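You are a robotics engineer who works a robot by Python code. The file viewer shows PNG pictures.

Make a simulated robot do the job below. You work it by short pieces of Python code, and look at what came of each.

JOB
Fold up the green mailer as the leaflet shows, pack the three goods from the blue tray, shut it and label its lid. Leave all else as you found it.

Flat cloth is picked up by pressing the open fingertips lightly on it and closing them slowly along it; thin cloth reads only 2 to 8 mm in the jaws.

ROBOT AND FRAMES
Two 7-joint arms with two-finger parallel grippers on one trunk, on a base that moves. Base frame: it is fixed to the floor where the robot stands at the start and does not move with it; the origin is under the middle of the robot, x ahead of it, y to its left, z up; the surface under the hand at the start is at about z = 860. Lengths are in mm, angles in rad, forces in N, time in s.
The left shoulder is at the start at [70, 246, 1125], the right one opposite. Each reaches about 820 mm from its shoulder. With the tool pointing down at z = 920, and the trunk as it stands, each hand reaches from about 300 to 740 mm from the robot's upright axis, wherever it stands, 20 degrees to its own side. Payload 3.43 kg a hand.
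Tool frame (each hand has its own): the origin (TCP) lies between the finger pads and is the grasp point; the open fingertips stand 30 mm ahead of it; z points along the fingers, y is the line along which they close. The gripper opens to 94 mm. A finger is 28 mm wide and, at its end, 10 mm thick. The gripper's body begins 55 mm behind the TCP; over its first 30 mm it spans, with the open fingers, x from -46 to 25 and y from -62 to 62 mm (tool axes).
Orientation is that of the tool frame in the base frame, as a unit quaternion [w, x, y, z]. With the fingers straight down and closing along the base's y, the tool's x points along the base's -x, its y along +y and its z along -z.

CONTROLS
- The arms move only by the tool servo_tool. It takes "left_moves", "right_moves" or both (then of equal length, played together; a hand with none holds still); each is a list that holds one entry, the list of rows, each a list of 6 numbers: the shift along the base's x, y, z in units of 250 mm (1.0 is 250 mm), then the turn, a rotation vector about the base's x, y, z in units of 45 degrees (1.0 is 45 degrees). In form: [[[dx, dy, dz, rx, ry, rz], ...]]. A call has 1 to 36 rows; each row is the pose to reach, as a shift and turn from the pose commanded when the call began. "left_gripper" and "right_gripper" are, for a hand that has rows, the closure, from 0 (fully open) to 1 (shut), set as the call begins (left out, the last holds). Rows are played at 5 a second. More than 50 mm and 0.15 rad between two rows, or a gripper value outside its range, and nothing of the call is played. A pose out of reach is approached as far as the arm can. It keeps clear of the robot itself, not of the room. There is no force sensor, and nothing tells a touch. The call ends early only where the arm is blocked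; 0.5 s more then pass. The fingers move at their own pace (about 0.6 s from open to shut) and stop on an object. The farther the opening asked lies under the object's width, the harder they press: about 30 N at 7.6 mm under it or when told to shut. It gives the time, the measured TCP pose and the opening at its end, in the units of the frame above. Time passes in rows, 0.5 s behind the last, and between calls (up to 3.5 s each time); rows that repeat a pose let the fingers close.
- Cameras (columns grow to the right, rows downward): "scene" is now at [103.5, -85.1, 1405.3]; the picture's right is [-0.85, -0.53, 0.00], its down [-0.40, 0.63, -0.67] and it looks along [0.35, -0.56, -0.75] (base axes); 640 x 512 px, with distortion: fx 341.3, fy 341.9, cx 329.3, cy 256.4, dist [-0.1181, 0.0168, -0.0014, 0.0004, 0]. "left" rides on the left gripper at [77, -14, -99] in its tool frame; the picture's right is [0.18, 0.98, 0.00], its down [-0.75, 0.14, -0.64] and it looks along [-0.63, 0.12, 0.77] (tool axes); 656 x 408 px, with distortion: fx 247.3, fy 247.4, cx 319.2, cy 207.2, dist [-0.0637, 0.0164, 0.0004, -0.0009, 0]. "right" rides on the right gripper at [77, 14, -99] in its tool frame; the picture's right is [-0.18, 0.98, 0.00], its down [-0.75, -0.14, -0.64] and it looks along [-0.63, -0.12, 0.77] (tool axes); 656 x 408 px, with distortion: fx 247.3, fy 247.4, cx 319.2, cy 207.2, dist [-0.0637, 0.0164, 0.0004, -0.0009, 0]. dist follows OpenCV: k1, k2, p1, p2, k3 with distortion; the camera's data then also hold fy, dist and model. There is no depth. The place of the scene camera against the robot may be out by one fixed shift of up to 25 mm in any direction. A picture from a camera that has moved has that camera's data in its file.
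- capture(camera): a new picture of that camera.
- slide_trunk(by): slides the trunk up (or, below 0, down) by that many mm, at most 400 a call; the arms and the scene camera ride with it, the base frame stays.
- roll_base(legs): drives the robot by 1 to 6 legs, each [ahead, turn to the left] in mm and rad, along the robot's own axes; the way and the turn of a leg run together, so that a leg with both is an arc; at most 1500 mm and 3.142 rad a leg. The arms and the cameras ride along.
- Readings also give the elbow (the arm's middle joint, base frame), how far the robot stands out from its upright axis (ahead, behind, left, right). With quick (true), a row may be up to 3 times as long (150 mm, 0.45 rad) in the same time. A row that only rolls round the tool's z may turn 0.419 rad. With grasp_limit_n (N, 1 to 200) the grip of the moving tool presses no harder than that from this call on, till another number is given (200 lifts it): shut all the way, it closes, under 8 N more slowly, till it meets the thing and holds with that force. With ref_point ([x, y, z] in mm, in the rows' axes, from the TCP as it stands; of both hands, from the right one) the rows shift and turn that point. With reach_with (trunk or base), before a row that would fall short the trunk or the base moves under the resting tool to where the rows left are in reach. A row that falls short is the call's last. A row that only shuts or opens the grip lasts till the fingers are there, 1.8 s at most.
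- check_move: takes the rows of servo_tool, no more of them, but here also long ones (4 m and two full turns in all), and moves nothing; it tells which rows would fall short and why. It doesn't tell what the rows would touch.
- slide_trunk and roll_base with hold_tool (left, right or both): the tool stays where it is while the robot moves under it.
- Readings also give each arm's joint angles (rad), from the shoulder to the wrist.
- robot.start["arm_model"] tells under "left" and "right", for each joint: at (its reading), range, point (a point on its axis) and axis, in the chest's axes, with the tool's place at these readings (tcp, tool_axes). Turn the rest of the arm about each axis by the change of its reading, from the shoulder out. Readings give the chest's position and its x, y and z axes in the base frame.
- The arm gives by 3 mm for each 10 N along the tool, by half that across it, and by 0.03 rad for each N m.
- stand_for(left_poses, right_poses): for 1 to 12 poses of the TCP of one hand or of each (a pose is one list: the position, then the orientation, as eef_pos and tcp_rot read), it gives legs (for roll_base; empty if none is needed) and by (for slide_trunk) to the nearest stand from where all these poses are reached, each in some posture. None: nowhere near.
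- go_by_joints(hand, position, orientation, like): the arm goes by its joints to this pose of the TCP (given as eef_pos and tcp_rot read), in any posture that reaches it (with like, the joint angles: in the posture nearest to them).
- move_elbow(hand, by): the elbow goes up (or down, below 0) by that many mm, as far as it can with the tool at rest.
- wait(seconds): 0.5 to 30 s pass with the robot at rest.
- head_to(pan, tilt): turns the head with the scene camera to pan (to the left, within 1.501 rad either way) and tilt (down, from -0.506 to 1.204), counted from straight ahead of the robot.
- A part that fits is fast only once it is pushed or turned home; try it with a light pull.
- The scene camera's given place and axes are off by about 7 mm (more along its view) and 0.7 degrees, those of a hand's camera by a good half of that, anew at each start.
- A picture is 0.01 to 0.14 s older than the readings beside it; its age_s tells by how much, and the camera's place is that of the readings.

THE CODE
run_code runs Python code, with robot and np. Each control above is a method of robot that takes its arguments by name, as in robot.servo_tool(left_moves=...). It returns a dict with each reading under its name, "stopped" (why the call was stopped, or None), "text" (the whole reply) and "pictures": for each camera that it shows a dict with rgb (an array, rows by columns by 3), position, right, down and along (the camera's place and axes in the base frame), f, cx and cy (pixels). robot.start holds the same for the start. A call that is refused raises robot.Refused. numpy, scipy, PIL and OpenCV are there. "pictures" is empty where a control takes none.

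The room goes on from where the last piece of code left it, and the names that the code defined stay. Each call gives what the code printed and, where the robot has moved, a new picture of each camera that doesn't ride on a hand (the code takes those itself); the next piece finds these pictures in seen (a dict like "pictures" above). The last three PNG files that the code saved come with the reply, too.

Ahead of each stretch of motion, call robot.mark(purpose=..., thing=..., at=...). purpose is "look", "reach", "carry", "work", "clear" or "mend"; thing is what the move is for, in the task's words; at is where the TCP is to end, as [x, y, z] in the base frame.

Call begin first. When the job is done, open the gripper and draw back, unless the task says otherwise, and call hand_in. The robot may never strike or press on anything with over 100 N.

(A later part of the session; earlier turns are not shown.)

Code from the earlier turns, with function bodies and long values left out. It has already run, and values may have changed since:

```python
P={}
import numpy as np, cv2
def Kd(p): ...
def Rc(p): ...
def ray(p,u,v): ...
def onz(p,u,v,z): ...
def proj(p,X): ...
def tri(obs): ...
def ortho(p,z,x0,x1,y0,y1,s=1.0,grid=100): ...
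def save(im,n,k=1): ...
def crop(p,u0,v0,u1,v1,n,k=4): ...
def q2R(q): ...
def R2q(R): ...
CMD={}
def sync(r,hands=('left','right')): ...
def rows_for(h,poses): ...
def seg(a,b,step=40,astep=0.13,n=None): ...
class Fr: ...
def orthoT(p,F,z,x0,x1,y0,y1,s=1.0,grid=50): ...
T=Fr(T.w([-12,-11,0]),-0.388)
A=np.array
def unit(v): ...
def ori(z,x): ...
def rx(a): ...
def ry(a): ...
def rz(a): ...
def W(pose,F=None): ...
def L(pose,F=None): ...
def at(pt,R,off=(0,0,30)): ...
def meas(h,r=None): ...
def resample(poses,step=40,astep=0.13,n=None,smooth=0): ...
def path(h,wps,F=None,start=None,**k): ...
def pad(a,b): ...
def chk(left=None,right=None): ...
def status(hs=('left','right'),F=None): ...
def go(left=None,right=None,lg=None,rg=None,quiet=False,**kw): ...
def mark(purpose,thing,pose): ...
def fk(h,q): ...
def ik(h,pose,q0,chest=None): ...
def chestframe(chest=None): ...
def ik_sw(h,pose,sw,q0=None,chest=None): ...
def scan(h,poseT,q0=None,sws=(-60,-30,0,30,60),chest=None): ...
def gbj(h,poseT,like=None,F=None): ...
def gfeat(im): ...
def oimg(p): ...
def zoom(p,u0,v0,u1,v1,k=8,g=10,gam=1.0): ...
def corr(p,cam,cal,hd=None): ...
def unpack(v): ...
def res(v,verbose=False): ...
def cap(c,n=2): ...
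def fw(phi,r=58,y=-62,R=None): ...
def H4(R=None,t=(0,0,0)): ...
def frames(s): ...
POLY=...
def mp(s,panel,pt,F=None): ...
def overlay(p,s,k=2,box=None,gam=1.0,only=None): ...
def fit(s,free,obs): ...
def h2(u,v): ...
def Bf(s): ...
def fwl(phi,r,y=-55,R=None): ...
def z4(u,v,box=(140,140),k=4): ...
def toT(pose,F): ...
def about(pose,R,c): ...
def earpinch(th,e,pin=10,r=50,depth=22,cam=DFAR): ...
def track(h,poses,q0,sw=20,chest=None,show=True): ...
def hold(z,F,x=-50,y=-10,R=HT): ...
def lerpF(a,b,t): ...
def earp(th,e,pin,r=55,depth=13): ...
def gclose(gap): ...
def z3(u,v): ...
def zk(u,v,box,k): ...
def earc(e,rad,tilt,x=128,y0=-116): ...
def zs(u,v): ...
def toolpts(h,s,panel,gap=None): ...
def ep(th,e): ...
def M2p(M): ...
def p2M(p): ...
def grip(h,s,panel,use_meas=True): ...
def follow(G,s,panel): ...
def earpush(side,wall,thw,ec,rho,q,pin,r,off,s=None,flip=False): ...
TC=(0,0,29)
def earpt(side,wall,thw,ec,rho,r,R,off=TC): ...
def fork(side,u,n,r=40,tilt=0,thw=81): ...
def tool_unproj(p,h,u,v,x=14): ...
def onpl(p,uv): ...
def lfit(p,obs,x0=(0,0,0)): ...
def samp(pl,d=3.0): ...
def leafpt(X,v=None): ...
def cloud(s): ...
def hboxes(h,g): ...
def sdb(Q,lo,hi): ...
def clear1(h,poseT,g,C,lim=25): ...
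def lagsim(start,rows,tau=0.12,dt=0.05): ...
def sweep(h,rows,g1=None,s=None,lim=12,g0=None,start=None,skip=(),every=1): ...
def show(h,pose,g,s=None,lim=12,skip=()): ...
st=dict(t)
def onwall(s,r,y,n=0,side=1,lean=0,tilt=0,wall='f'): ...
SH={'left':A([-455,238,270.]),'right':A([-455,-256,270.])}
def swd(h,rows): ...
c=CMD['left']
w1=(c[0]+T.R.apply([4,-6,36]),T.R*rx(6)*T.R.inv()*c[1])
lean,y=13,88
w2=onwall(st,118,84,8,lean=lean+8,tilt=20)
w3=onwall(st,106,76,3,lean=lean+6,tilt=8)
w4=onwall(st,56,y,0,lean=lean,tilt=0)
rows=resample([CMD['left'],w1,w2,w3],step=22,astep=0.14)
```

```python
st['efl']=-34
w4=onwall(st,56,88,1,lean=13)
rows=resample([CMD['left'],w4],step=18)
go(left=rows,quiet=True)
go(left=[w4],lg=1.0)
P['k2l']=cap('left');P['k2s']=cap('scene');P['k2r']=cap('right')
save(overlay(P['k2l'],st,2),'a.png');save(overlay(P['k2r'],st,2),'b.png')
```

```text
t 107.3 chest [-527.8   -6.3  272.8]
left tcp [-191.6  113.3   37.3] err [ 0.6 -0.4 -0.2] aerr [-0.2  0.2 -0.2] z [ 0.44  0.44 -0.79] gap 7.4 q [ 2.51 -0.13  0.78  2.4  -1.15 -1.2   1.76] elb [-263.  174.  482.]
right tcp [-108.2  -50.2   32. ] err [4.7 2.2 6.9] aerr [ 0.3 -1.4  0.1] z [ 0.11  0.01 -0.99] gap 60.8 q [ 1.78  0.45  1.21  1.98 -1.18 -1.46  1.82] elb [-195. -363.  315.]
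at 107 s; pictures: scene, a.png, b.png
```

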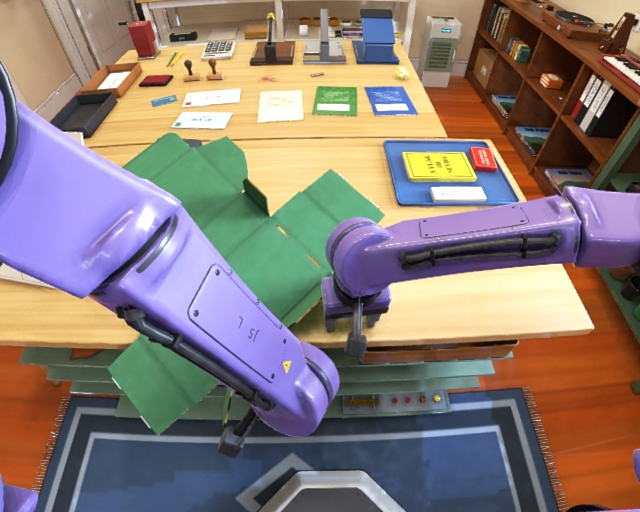

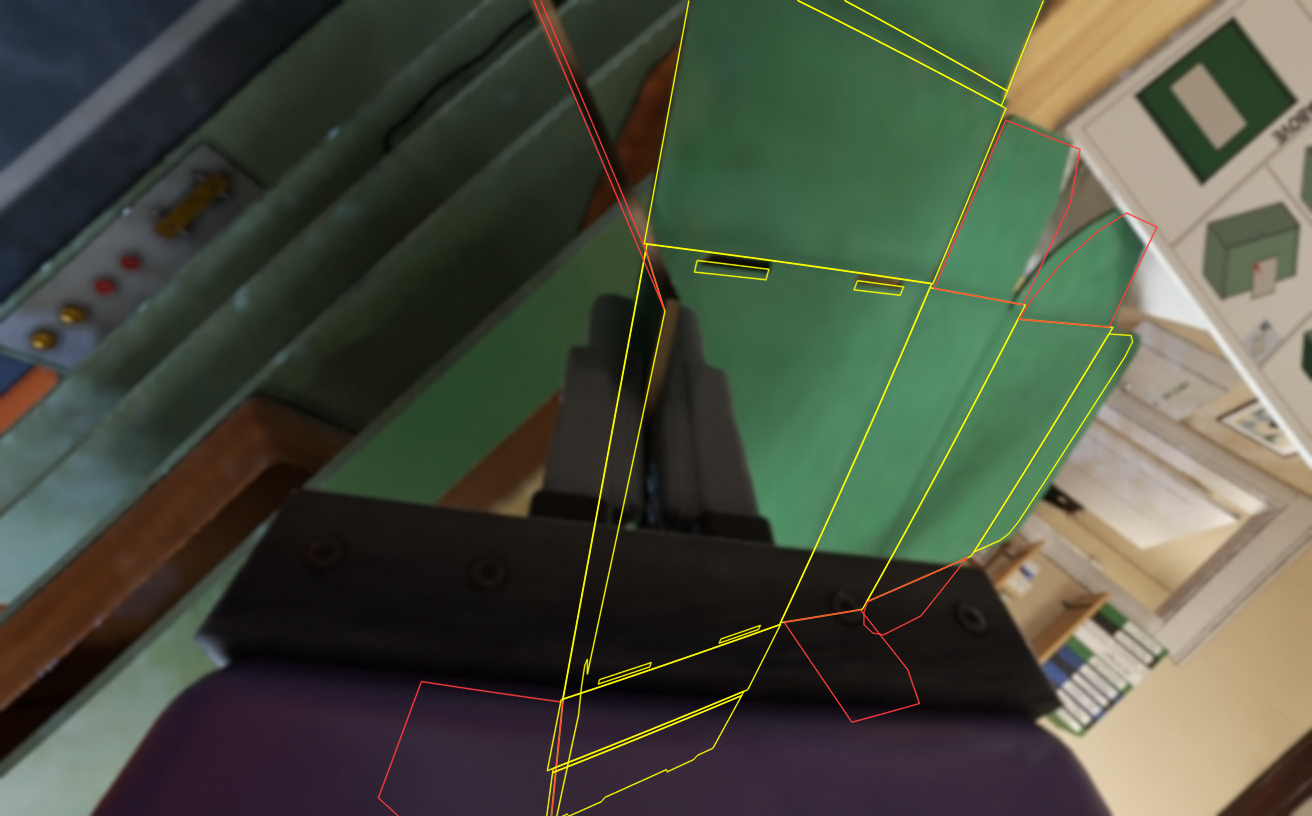

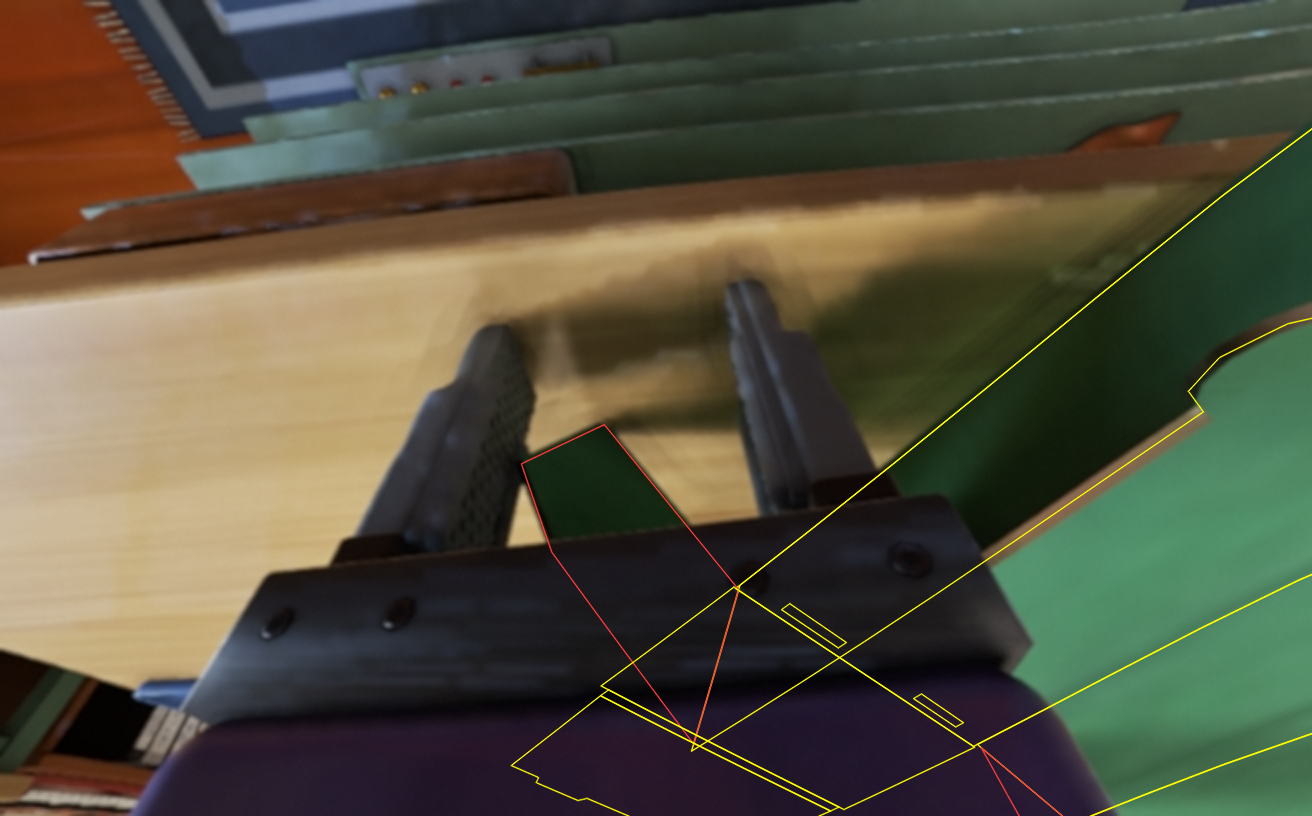

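```python
m=L(meas('right')); 
HOME=dict(st,x=-52,y=3,z=0,yaw=2,pitch=0,roll=0,f=84,efr=-47,efl=-34,b=20,lid=-10,sl=0,sr=0)
def fork(side,u,n,r=40,tilt=0,thw=None,s=None):
    s=s or st; thw=s['f'] if thw is None else thw
    R=ori([np.cos(np.radians(tilt)),0,-np.sin(np.radians(tilt))],[0,side,0])
    return W(M2p(frames(dict(s,f=thw))['f']@p2M(at([-r,side*(117+u),n],R,TC))))
wait_=fork(-1,75,-45,125,tilt=8,s=HOME); print(L(wait_)[0].round(),swd('right',[wait_]))
r1=W((m[0]+[-10,-12,24],m[1])); r2=W((m[0]+[-22,-40,72],m[1]))
rowsR=[r1]+resample([r1,r2,wait_],step=35,astep=0.15)
sweep('right',rowsR,36,lim=15); chk(right=rowsR); print(swd('right',rowsR))
GL=grip('left',st,'f',False)
```

```text
[-181. -194.  151.] [296]
right 13 rows: body/f -10.0[0.2], f-/table -5.1[0.2], f+/table -5.1[0.2], body/efr -3.9[0.2], f-/efr -1.5[0.8], f+/f 7.2[0.2]
every row is in reach
[369, 354, 342, 335, 329, 324, 319, 314, 310, 306, 302, 299, 296]
at 107 s; pictures: scene
```

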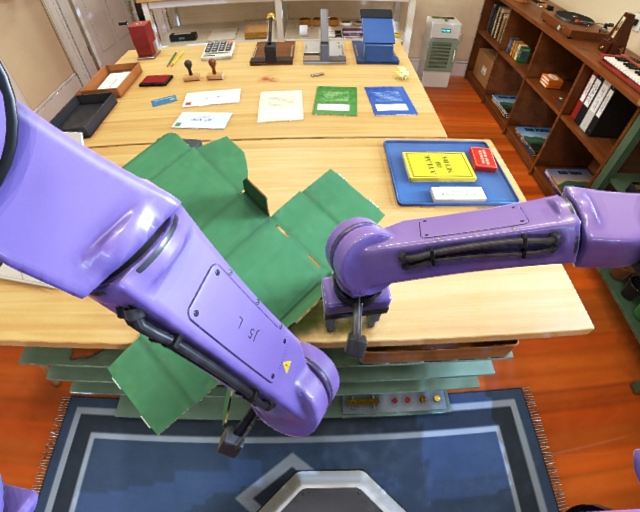

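```python
mark('mend','green mailer',wait_)
go(right=rowsR)
P['k3l']=cap('left');P['k3s']=cap('scene');P['k3r']=cap('right')
save(overlay(P['k3s'],st,2),'a.png');save(overlay(P['k3r'],st,2),'b.png');save(overlay(P['k3l'],st,2),'c.png')
```

```text
t 111.2 chest [-525.3   -6.8  271.9]
left tcp [-190.7  114.1   37. ] err [ 1.5  0.4 -0.5] aerr [-0.2 -0.   0. ] z [ 0.44  0.44 -0.79] gap 7.4 q [ 2.51 -0.13  0.78  2.4  -1.14 -1.2   1.77] elb [-261.  176.  484.]
right tcp [-180.  -193.1  151. ] err [ 1.   0.6 -0.1] aerr [-0.2 -0.3 -0.1] z [-0.03 -0.   -1.  ] gap 59.5 q [ 1.9   1.06  1.48  2.33 -0.65 -1.98  0.28] elb [-307. -496.  316.]
at 111 s; pictures: scene, a.png, b.png, c.png
```

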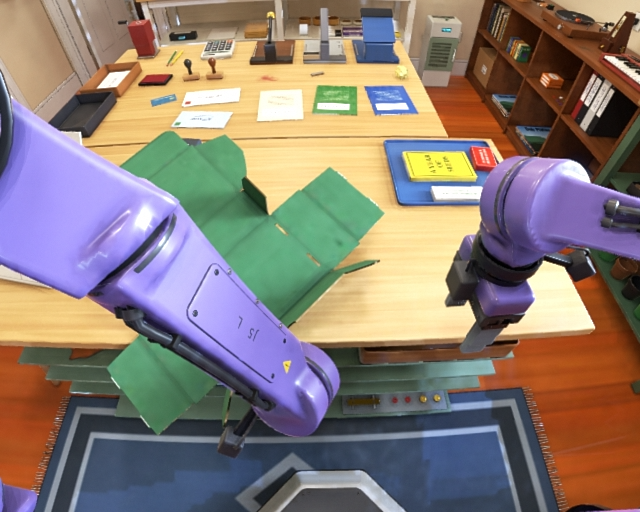

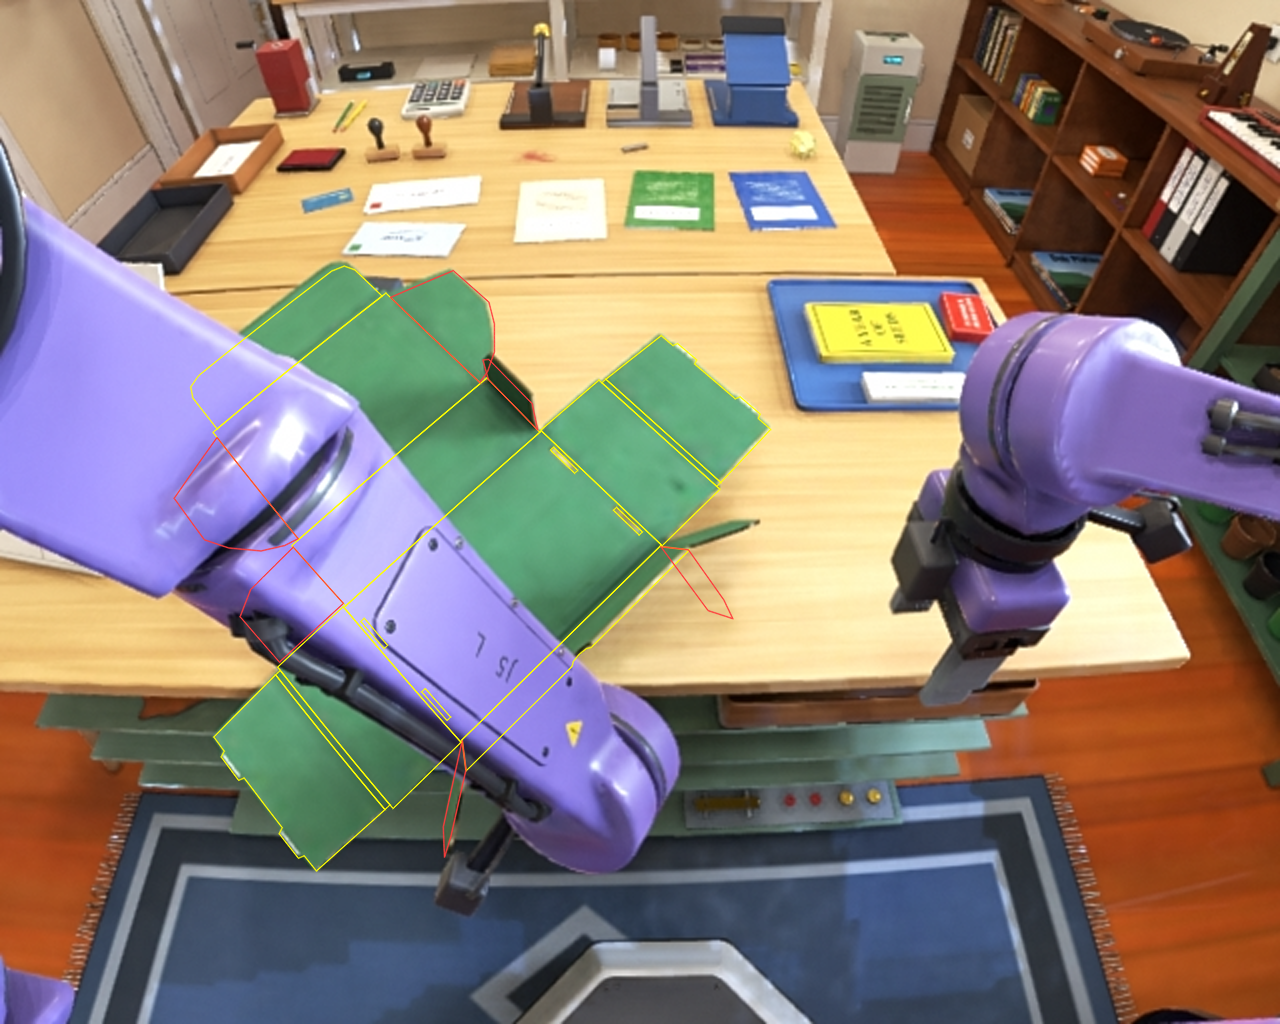

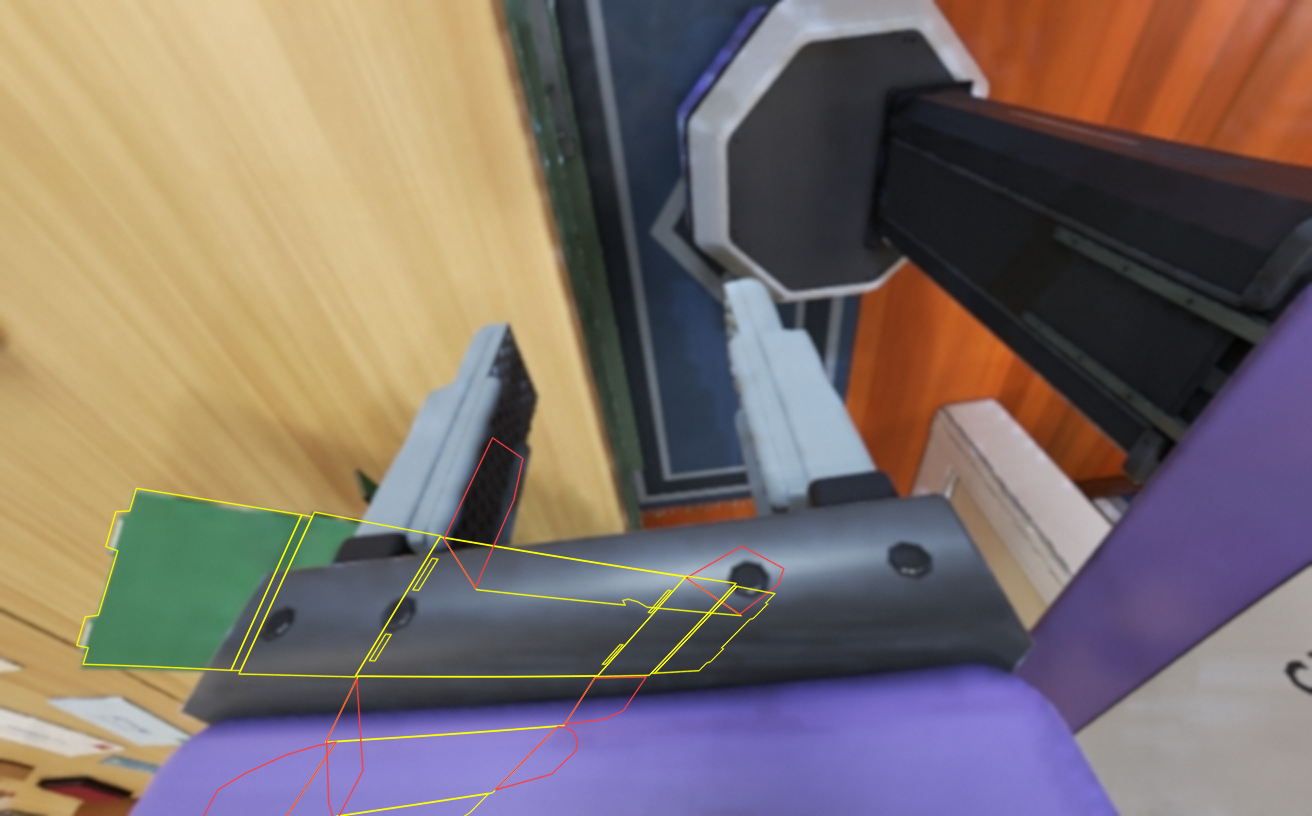

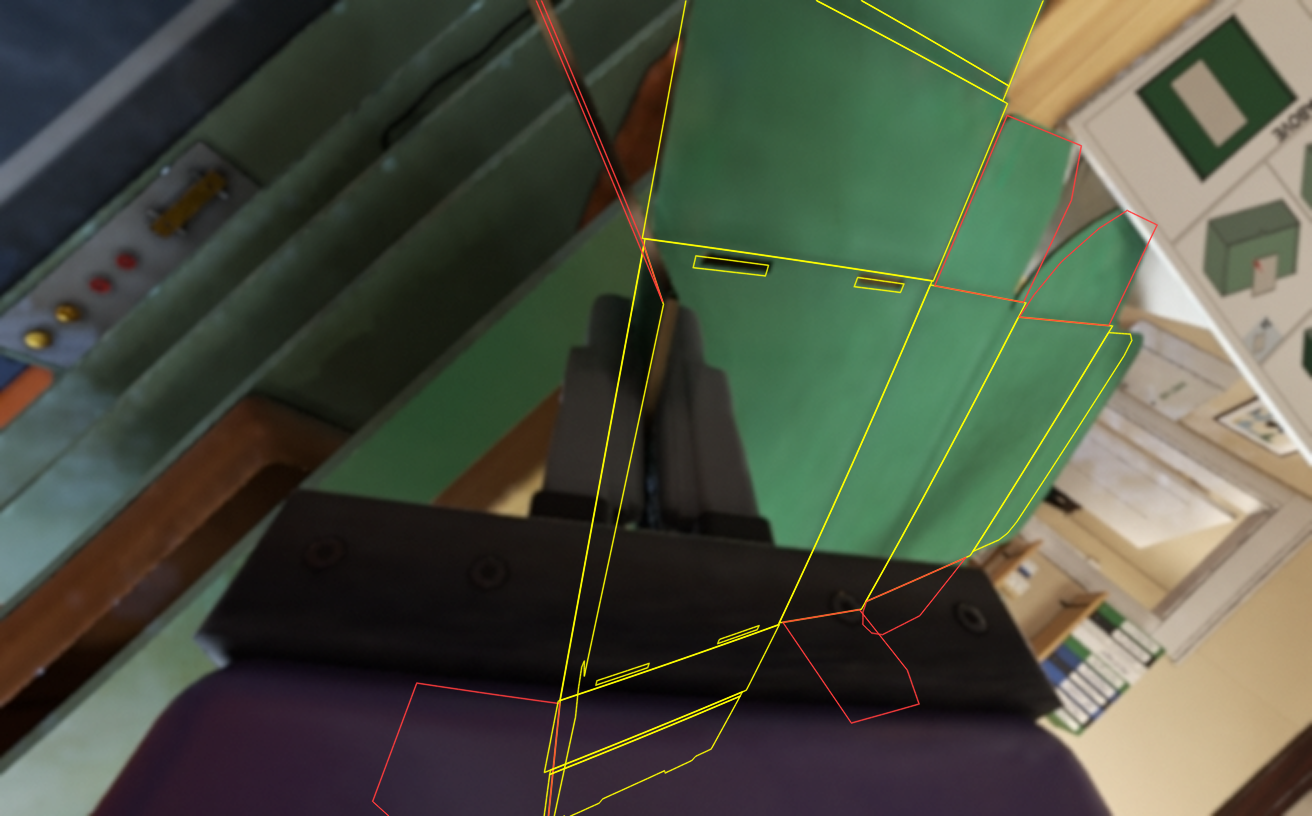

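```python
st=fit(dict(st,efr=-25),['efr'],[(P['k3s'],'efr',(-57,-74),h2(759,522)),(P['k3r'],'efr',(-3,-74),h2(358,470))])
HOME.update(efr=st['efr'],f=86)
def lerpS(a,b,t): return {k:a[k]+(b[k]-a[k])*t for k in a}
def chain(ss,ns):
    out=[]
    for a,b,n in zip(ss[:-1],ss[1:],ns): out+=[lerpS(a,b,(i+1)/n) for i in range(n)]
    return out
def lows(s):
    C=cloud(s); o={}
    for k in POLY:
        X=C[k]; m=X[:,0]>-141
        if m.any() and X[m,2].min()<4: o[k]=round(X[m,2].min(),1)
    from scipy.spatial import cKDTree
    allp=np.vstack([C[k] for k in POLY]); tr=cKDTree(allp)
    return o,{k:round(tr.query(C[k])[0].min()) for k in ('leaf','block')}
s1=dict(st,y=st['y']-55,x=st['x']+4,z=st['z']+4,yaw=43)
s2_=dict(st,x=-44,y=22,z=24,yaw=26,pitch=-9,roll=-7,f=74)
s3=dict(HOME,z=7,pitch=-2,roll=-0.5,f=84,yaw=5)
s4=dict(HOME,z=0)
SS=chain([st,s1,s2_,s3,s4],[4,5,5,2])
rowsL=[follow(GL,s,'f') for s in SS]
for s,p in zip(SS,rowsL): print(L(p)[0].round(),lows(s))
print(swd('left',rowsL)); chk(left=rowsL)
print([round(np.linalg.norm(a[0]-b[0])) for a,b in zip([CMD['left']]+rowsL[:-1],rowsL)],[round((b[1]*a[1].inv()).magnitude(),2) for a,b in zip([CMD['left']]+rowsL[:-1],rowsL)])
```

```text
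{'efr': -26.4} res [ 0.7  0.4 -1.5 -1.1]
[-191.  101.   39.] ({'base': np.float64(1.9), 'f': np.float64(2.5), 'sl': np.float64(1.3), 'gl': np.float64(1.3), 'il': np.float64(0.9)}, {'leaf': 9, 'block': 87})
[-190.   89.   40.] ({'base': np.float64(2.6), 'f': np.float64(3.1), 'sl': np.float64(1.2), 'gl': np.float64(1.1), 'il': np.float64(0.8)}, {'leaf': 19, 'block': 86})
[-189.   77.   41.] ({'base': np.float64(2.8), 'f': np.float64(3.8), 'sl': np.float64(1.5), 'gl': np.float64(1.2), 'il': np.float64(0.7)}, {'leaf': 30, 'block': 87})
[-188.   64.   42.] ({'base': np.float64(3.4), 'sl': np.float64(1.3), 'gl': np.float64(1.3), 'il': np.float64(0.2)}, {'leaf': 41, 'block': 87})
[-187.   64.   44.] ({'base': np.float64(3.1), 'sl': np.float64(0.1), 'gl': np.float64(0.1), 'il': np.float64(-2.4)}, {'leaf': 62, 'block': 75})
[-185.   64.   47.] ({'base': np.float64(3.2), 'sl': np.float64(-0.7), 'gl': np.float64(-1.0), 'il': np.float64(-4.6)}, {'leaf': 84, 'block': 64})
[-182.   64.   50.] ({'base': np.float64(3.3), 'sl': np.float64(-1.0), 'gl': np.float64(-1.2), 'il': np.float64(-5.3)}, {'leaf': 105, 'block': 55})
[-178.   64.   52.] ({'base': np.float64(3.6), 'sl': np.float64(-0.5), 'gl': np.float64(-1.0), 'il': np.float64(-5.0)}, {'leaf': 124, 'block': 47})
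[-174.   63.   54.] ({'sl': np.float64(0.1), 'gl': np.float64(-0.3), 'il': np.float64(-3.8)}, {'leaf': 121, 'block': 48})
[-170.   69.   56.] ({'base': np.float64(3.9), 'sl': np.float64(0.0), 'gl': np.float64(-0.2), 'il': np.float64(-3.9)}, {'leaf': 115, 'block': 61})
[-165.   74.   58.] ({'sl': np.float64(0.5), 'gl': np.float64(0.4), 'il': np.float64(-3.1)}, {'leaf': 113, 'block': 83})
[-159.   78.   59.] ({'sl': np.float64(1.6), 'gl': np.float64(1.4), 'il': np.float64(-1.4)}, {'leaf': 114, 'block': 109})
[-152.   81.   61.] ({'sl': np.float64(3.1), 'gl': np.float64(3.0), 'il': np.float64(1.3)}, {'leaf': 117, 'block': 118})
[-145.   84.   62.] ({}, {'leaf': 122, 'block': 126})
[-141.   86.   60.] ({'sl': np.float64(3.8), 'gl': np.float64(3.8), 'il': np.float64(3.6)}, {'leaf': 123, 'block': 129})
[-137.   88.   58.] ({'base': np.float64(2.5), 'f': np.float64(2.5), 'b': np.float64(2.5), 'ebl': np.float64(3.5), 'sl': np.float64(2.5), 'gl': np.float64(2.5), 'il': np.float64(2.5), 'ebr': np.float64(3.5), 'sr': np.float64(2.5), 'gr': np.float64(2.5), 'ir': np.float64(2.5)}, {'leaf': 125, 'block': 132})
[295, 304, 312, 321, 316, 314, 313, 315, 319, 319, 322, 329, 338, 349, 356, 363]
every row is in reach
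[12, 12, 12, 12, 3, 3, 4, 4, 5, 7, 7, 7, 8, 8, 5, 5] [0.01, 0.01, 0.01, 0.01, 0.08, 0.08, 0.08, 0.08, 0.08, 0.1, 0.1, 0.1, 0.1, 0.1, 0.04, 0.04]
at 111 s; pictures: scene
```

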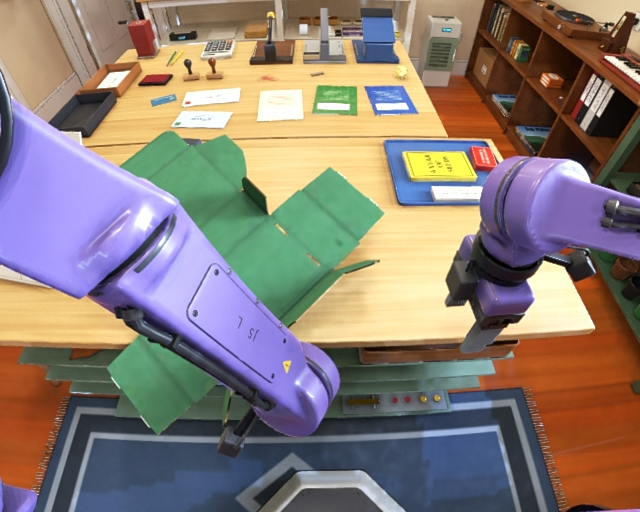

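```python
s2_['z']=27
SS=chain([st,s1,s2_,s3,s4],[3,5,5,2])
rowsL=[follow(GL,s,'f') for s in SS]
for s in SS[::2]: show('right',CMD['right'],60,s,lim=30)
mark('mend','green mailer',rowsL[-1])
go(left=rowsL)
st=dict(s4)
P['k4l']=cap('left');P['k4s']=cap('scene');P['k4r']=cap('right')
save(overlay(P['k4s'],st,2),'a.png');save(overlay(P['k4r'],st,2),'b.png');save(overlay(P['k4l'],st,2),'c.png')
```

```text
clear
clear
clear
clear
clear
clear
clear
clear
t 115.2 chest [-525.8   -7.1  272.1]
left tcp [-135.9   87.5   57.5] err [ 1.  -0.6 -0.9] aerr [-0.5 -0.1  0.5] z [ 0.06  0.22 -0.97] gap 7.4 q [ 2.21  0.4   0.89  2.13 -0.9  -1.4   0.36] elb [-210.  320.  417.]
right tcp [-179.7 -192.6  150.9] err [ 1.3  1.  -0.2] aerr [-0.2 -0.3 -0.1] z [-0.03 -0.   -1.  ] gap 59.5 q [ 1.89  1.06  1.48  2.33 -0.65 -1.97  0.28] elb [-307. -499.  319.]
at 115 s; pictures: scene, a.png, b.png, c.png
```

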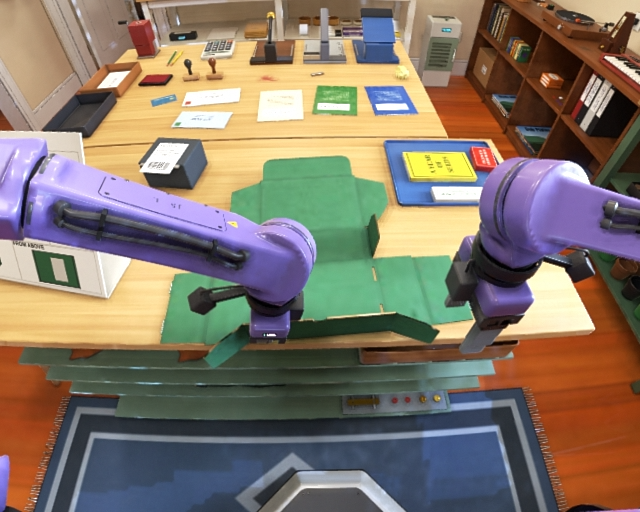

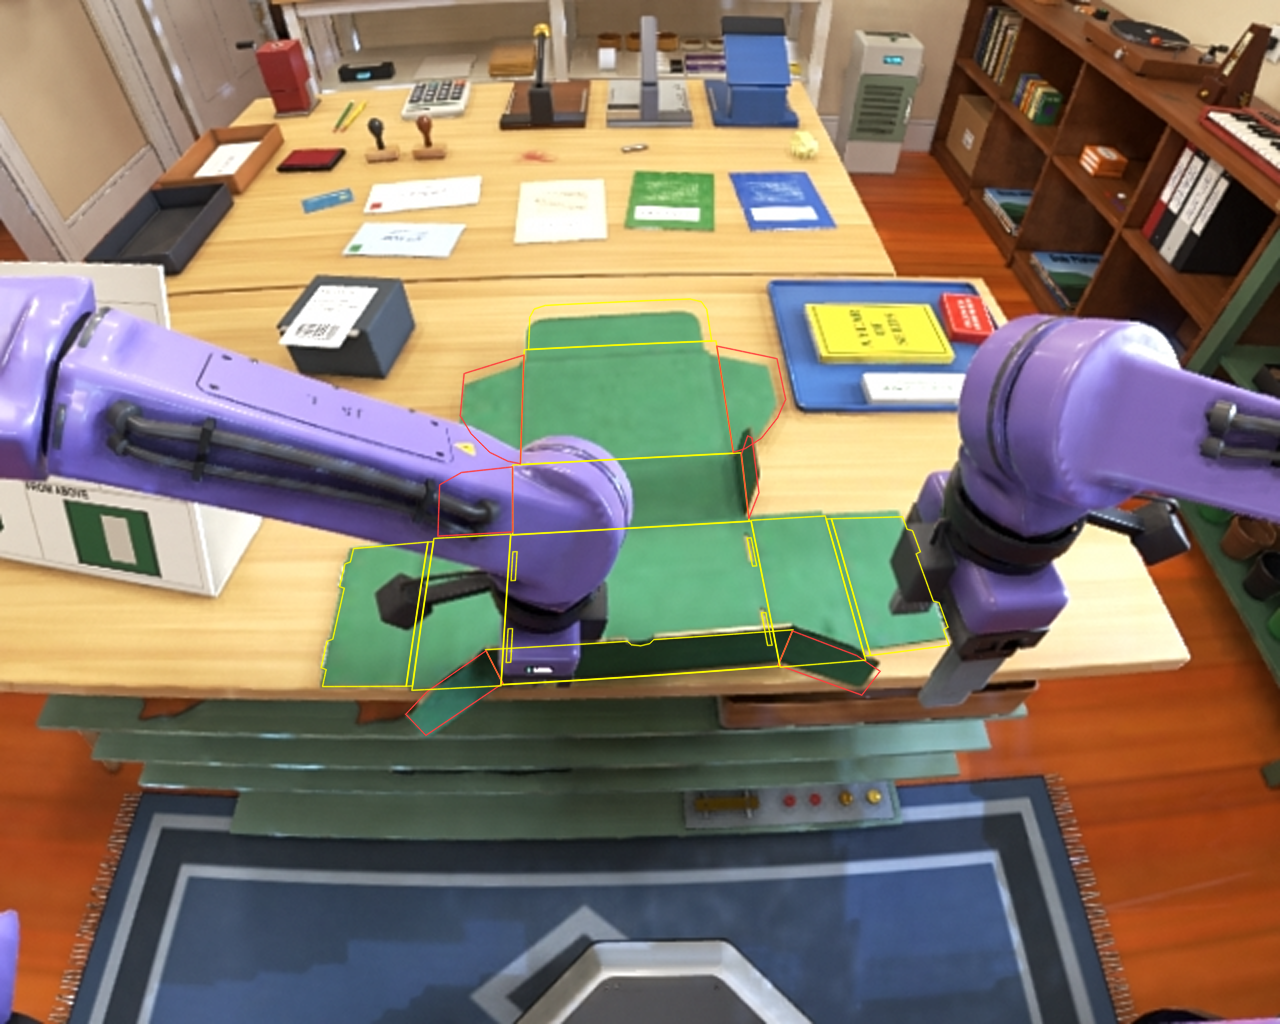

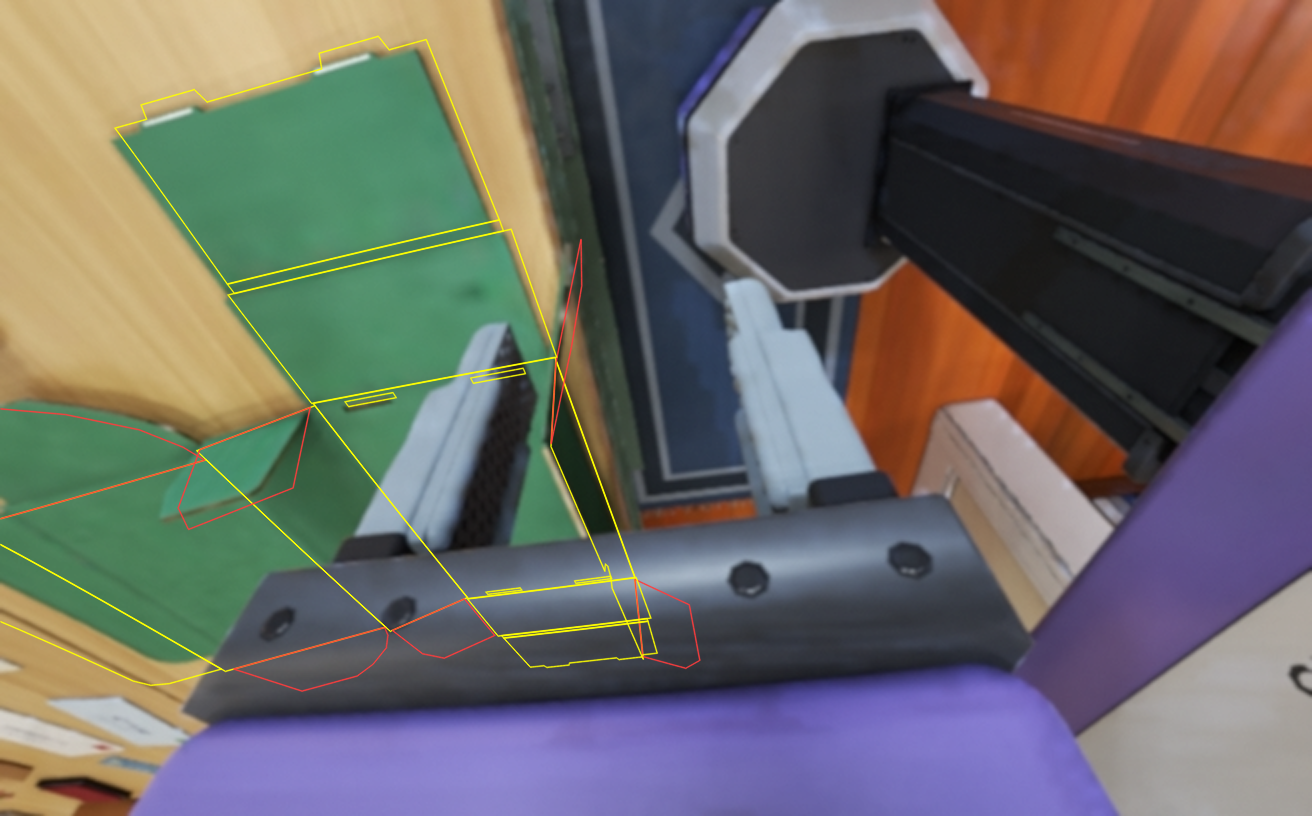

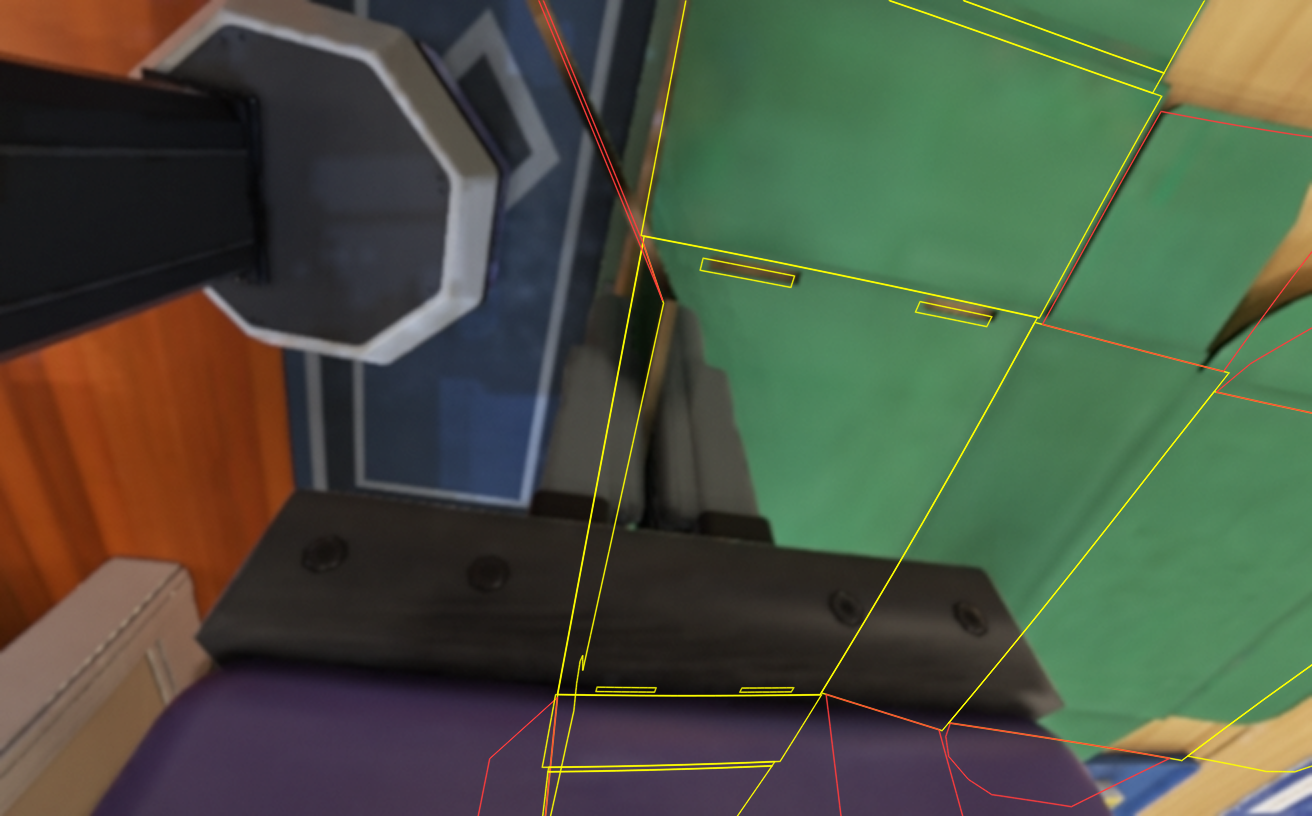

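```python
s_=P['k4s'];r_=P['k4r'];l_=P['k4l']
save(zoom(r_,40,0,340,280,k=4,g=20),'a.png'); save(zoom(s_,360,290,470,360,k=10,g=10),'b.png')
obs=[(r_,'ir',(-73,-74),h2(418,50)),(r_,'ir',(73,-74),h2(113,140)),(r_,'sr',(-80,-76),h2(506,231)),(r_,'sr',(80,-76),h2(226,300)),(r_,'f',(-74,-117),h2(546,448)),
(l_,'base',(-42,113.7),h2(752,270)),(l_,'base',(42,113.7),h2(958,309)),(l_,'sl',(80,76),h2(1169,88)),(l_,'b',(74,117),h2(1201,368)),(l_,'ebl',(3,74),h2(1178,104)),
(s_,'il',(-73,74),h2(323,686)),(s_,'il',(73,74),h2(352,546)),(s_,'ir',(73,-74),h2(899,511)),(s_,'f',(-74,-117),h2(793,627)),(s_,'efr',(-57,-74),h2(879,661)),(s_,'efl',(-57,74),h2(409,715)),(s_,'efl',(-3,74),h2(428,734)),
(s_,'lid',(154,-109),h2(709,349)),(s_,'lid',(154,109),h2(526,359)),(r_,'ebr',(57,-74),h2(162,519))]
t=fit(dict(st,b=12,lid=-12),['x','y','yaw','z','roll','pitch','f','b','lid','efr','efl','ebr','ebl'],obs)
```

```text
{'x': -49.7, 'y': 4.6, 'yaw': 2.3, 'z': -0.4, 'roll': -0.0, 'pitch': -0.3, 'f': 86.1, 'b': 9.6, 'lid': -2.1, 'efr': -21.7, 'efl': -36.2, 'ebr': 87.7, 'ebl': 3.2} res [ 0.7 -2.6 -0.9 -2.9 -0.2  0.4 -0.6 -0.6  0.  -0.3  0.6 -0.4  0.7  0.6
 -0.3  1.1  2.  -5.6  0.   0.2 -0.8 -0.3 -0.2  0.7  0.2  1.4 -1.4 -0.
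 -0.3 -0.  -1.3  0.2 -0.7  1.1  1.1  0.3 -1.1  0.  -0.1  0.2]
at 115 s; pictures: a.png, b.png
```

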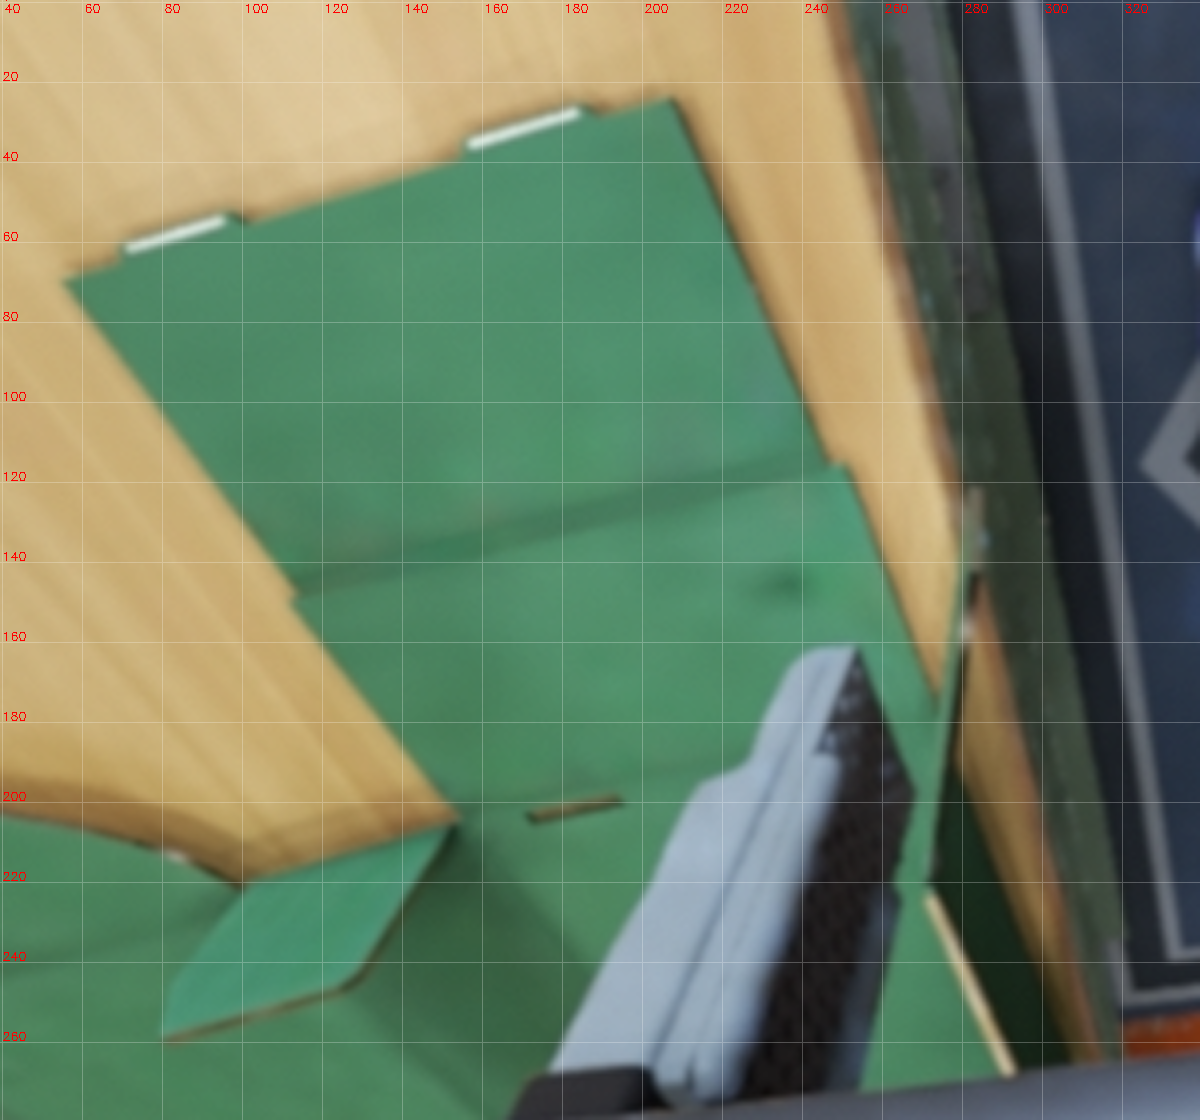

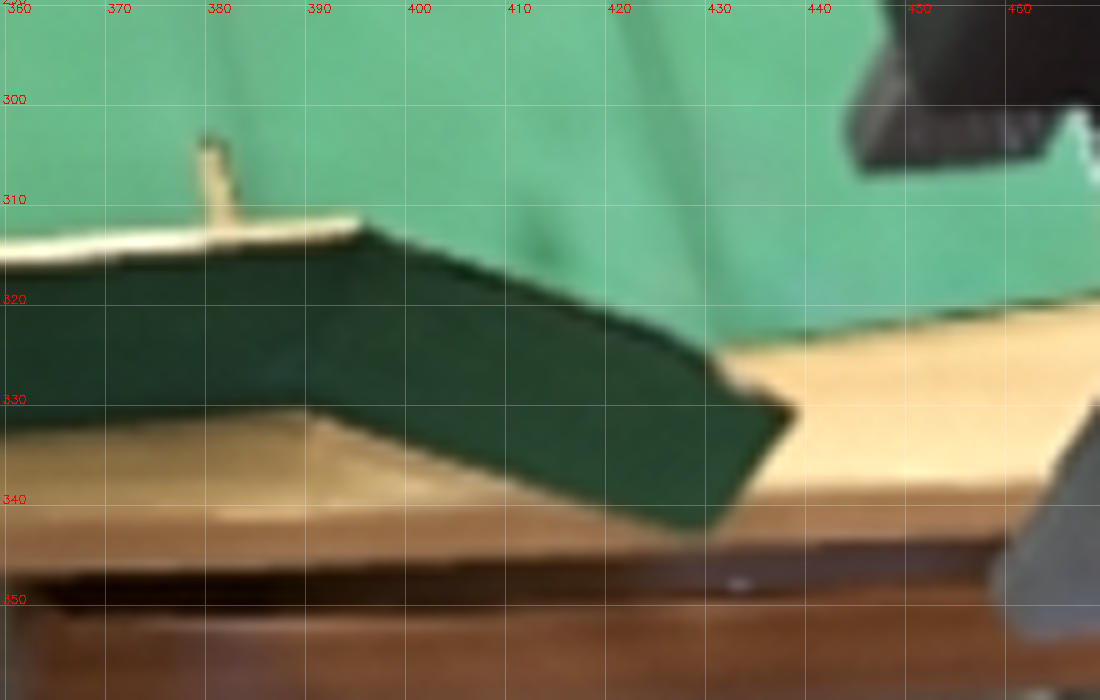

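```python
st=dict(t,z=0,pitch=0,roll=0,ebl=2)
wps=[fork(-1,54,-64,96,6),fork(-1,46,-66,60,5),fork(-1,46,-64,32,5)]
app=resample([CMD['right']]+wps,step=35)
fold=resample([app[-1]]+[fork(-1,46,-28,30,5),fork(-1,42,-6,30,3),fork(-1,32,8,30),fork(-1,14,13,30),fork(-1,-10,15,33),fork(-1,-38,16,38)],step=14)
sweep('right',app,36,lim=15); sweep('right',fold,36,g0=36,start=app[-1],skip=('efr',),lim=15)
print(swd('right',app+fold))
Lp=(CMD['left'][0]+A([0,0,-7.]),CMD['left'][1])
chk(left=[Lp]*len(app+fold),right=app+fold)
```

```text
right 3 rows: f-/efr 5.1[6.0]
right 11 rows: f+/f 2.0[14.0]
[287, 283, 287, 299, 312, 324, 333, 339, 344, 351, 357, 362, 367, 373]
every row is in reach
at 115 s; pictures: scene
```

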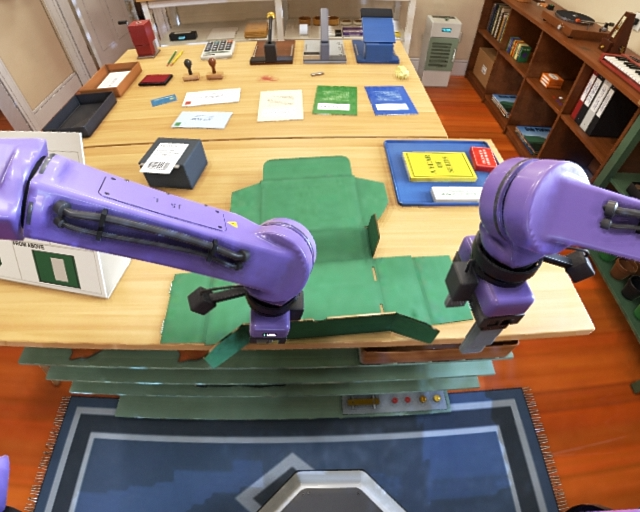

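```python
fold=resample([app[-1]]+[fork(-1,46,-28,30,5),fork(-1,42,-6,30,3),fork(-1,32,8,30),fork(-1,14,12,30),fork(-1,-10,14,33),fork(-1,-38,15,38)],step=14)
mark('work','right front ear of the mailer',fold[-1])
go(left=[Lp],right=app+fold,rg=gclose(36))
P['k5l']=cap('left');P['k5s']=cap('scene');P['k5r']=cap('right')
st['efr']=150
save(overlay(P['k5s'],st,2),'a.png');save(overlay(P['k5r'],st,2),'b.png');save(overlay(P['k5l'],st,2),'c.png')
```

```text
t 118.6 chest [-527.6   -6.3  272.4]
left tcp [-136.3   87.4   57.3] err [ 0.6 -0.7  5.9] aerr [-0.5 -0.5  0.4] z [ 0.07  0.22 -0.97] gap 7.4 q [ 2.2   0.4   0.9   2.13 -0.9  -1.41  0.37] elb [-212.  322.  415.]
right tcp [-115.1  -74.9   69.3] err [ 0.   2.1 -1.1] aerr [-0.4 -0.2  0.1] z [ 0.07 -0.   -1.  ] gap 36.2 q [ 1.66  0.59  1.44  2.03 -1.06 -1.76  0.35] elb [-208. -398.  284.]
at 119 s; pictures: scene, a.png, b.png, c.png
```

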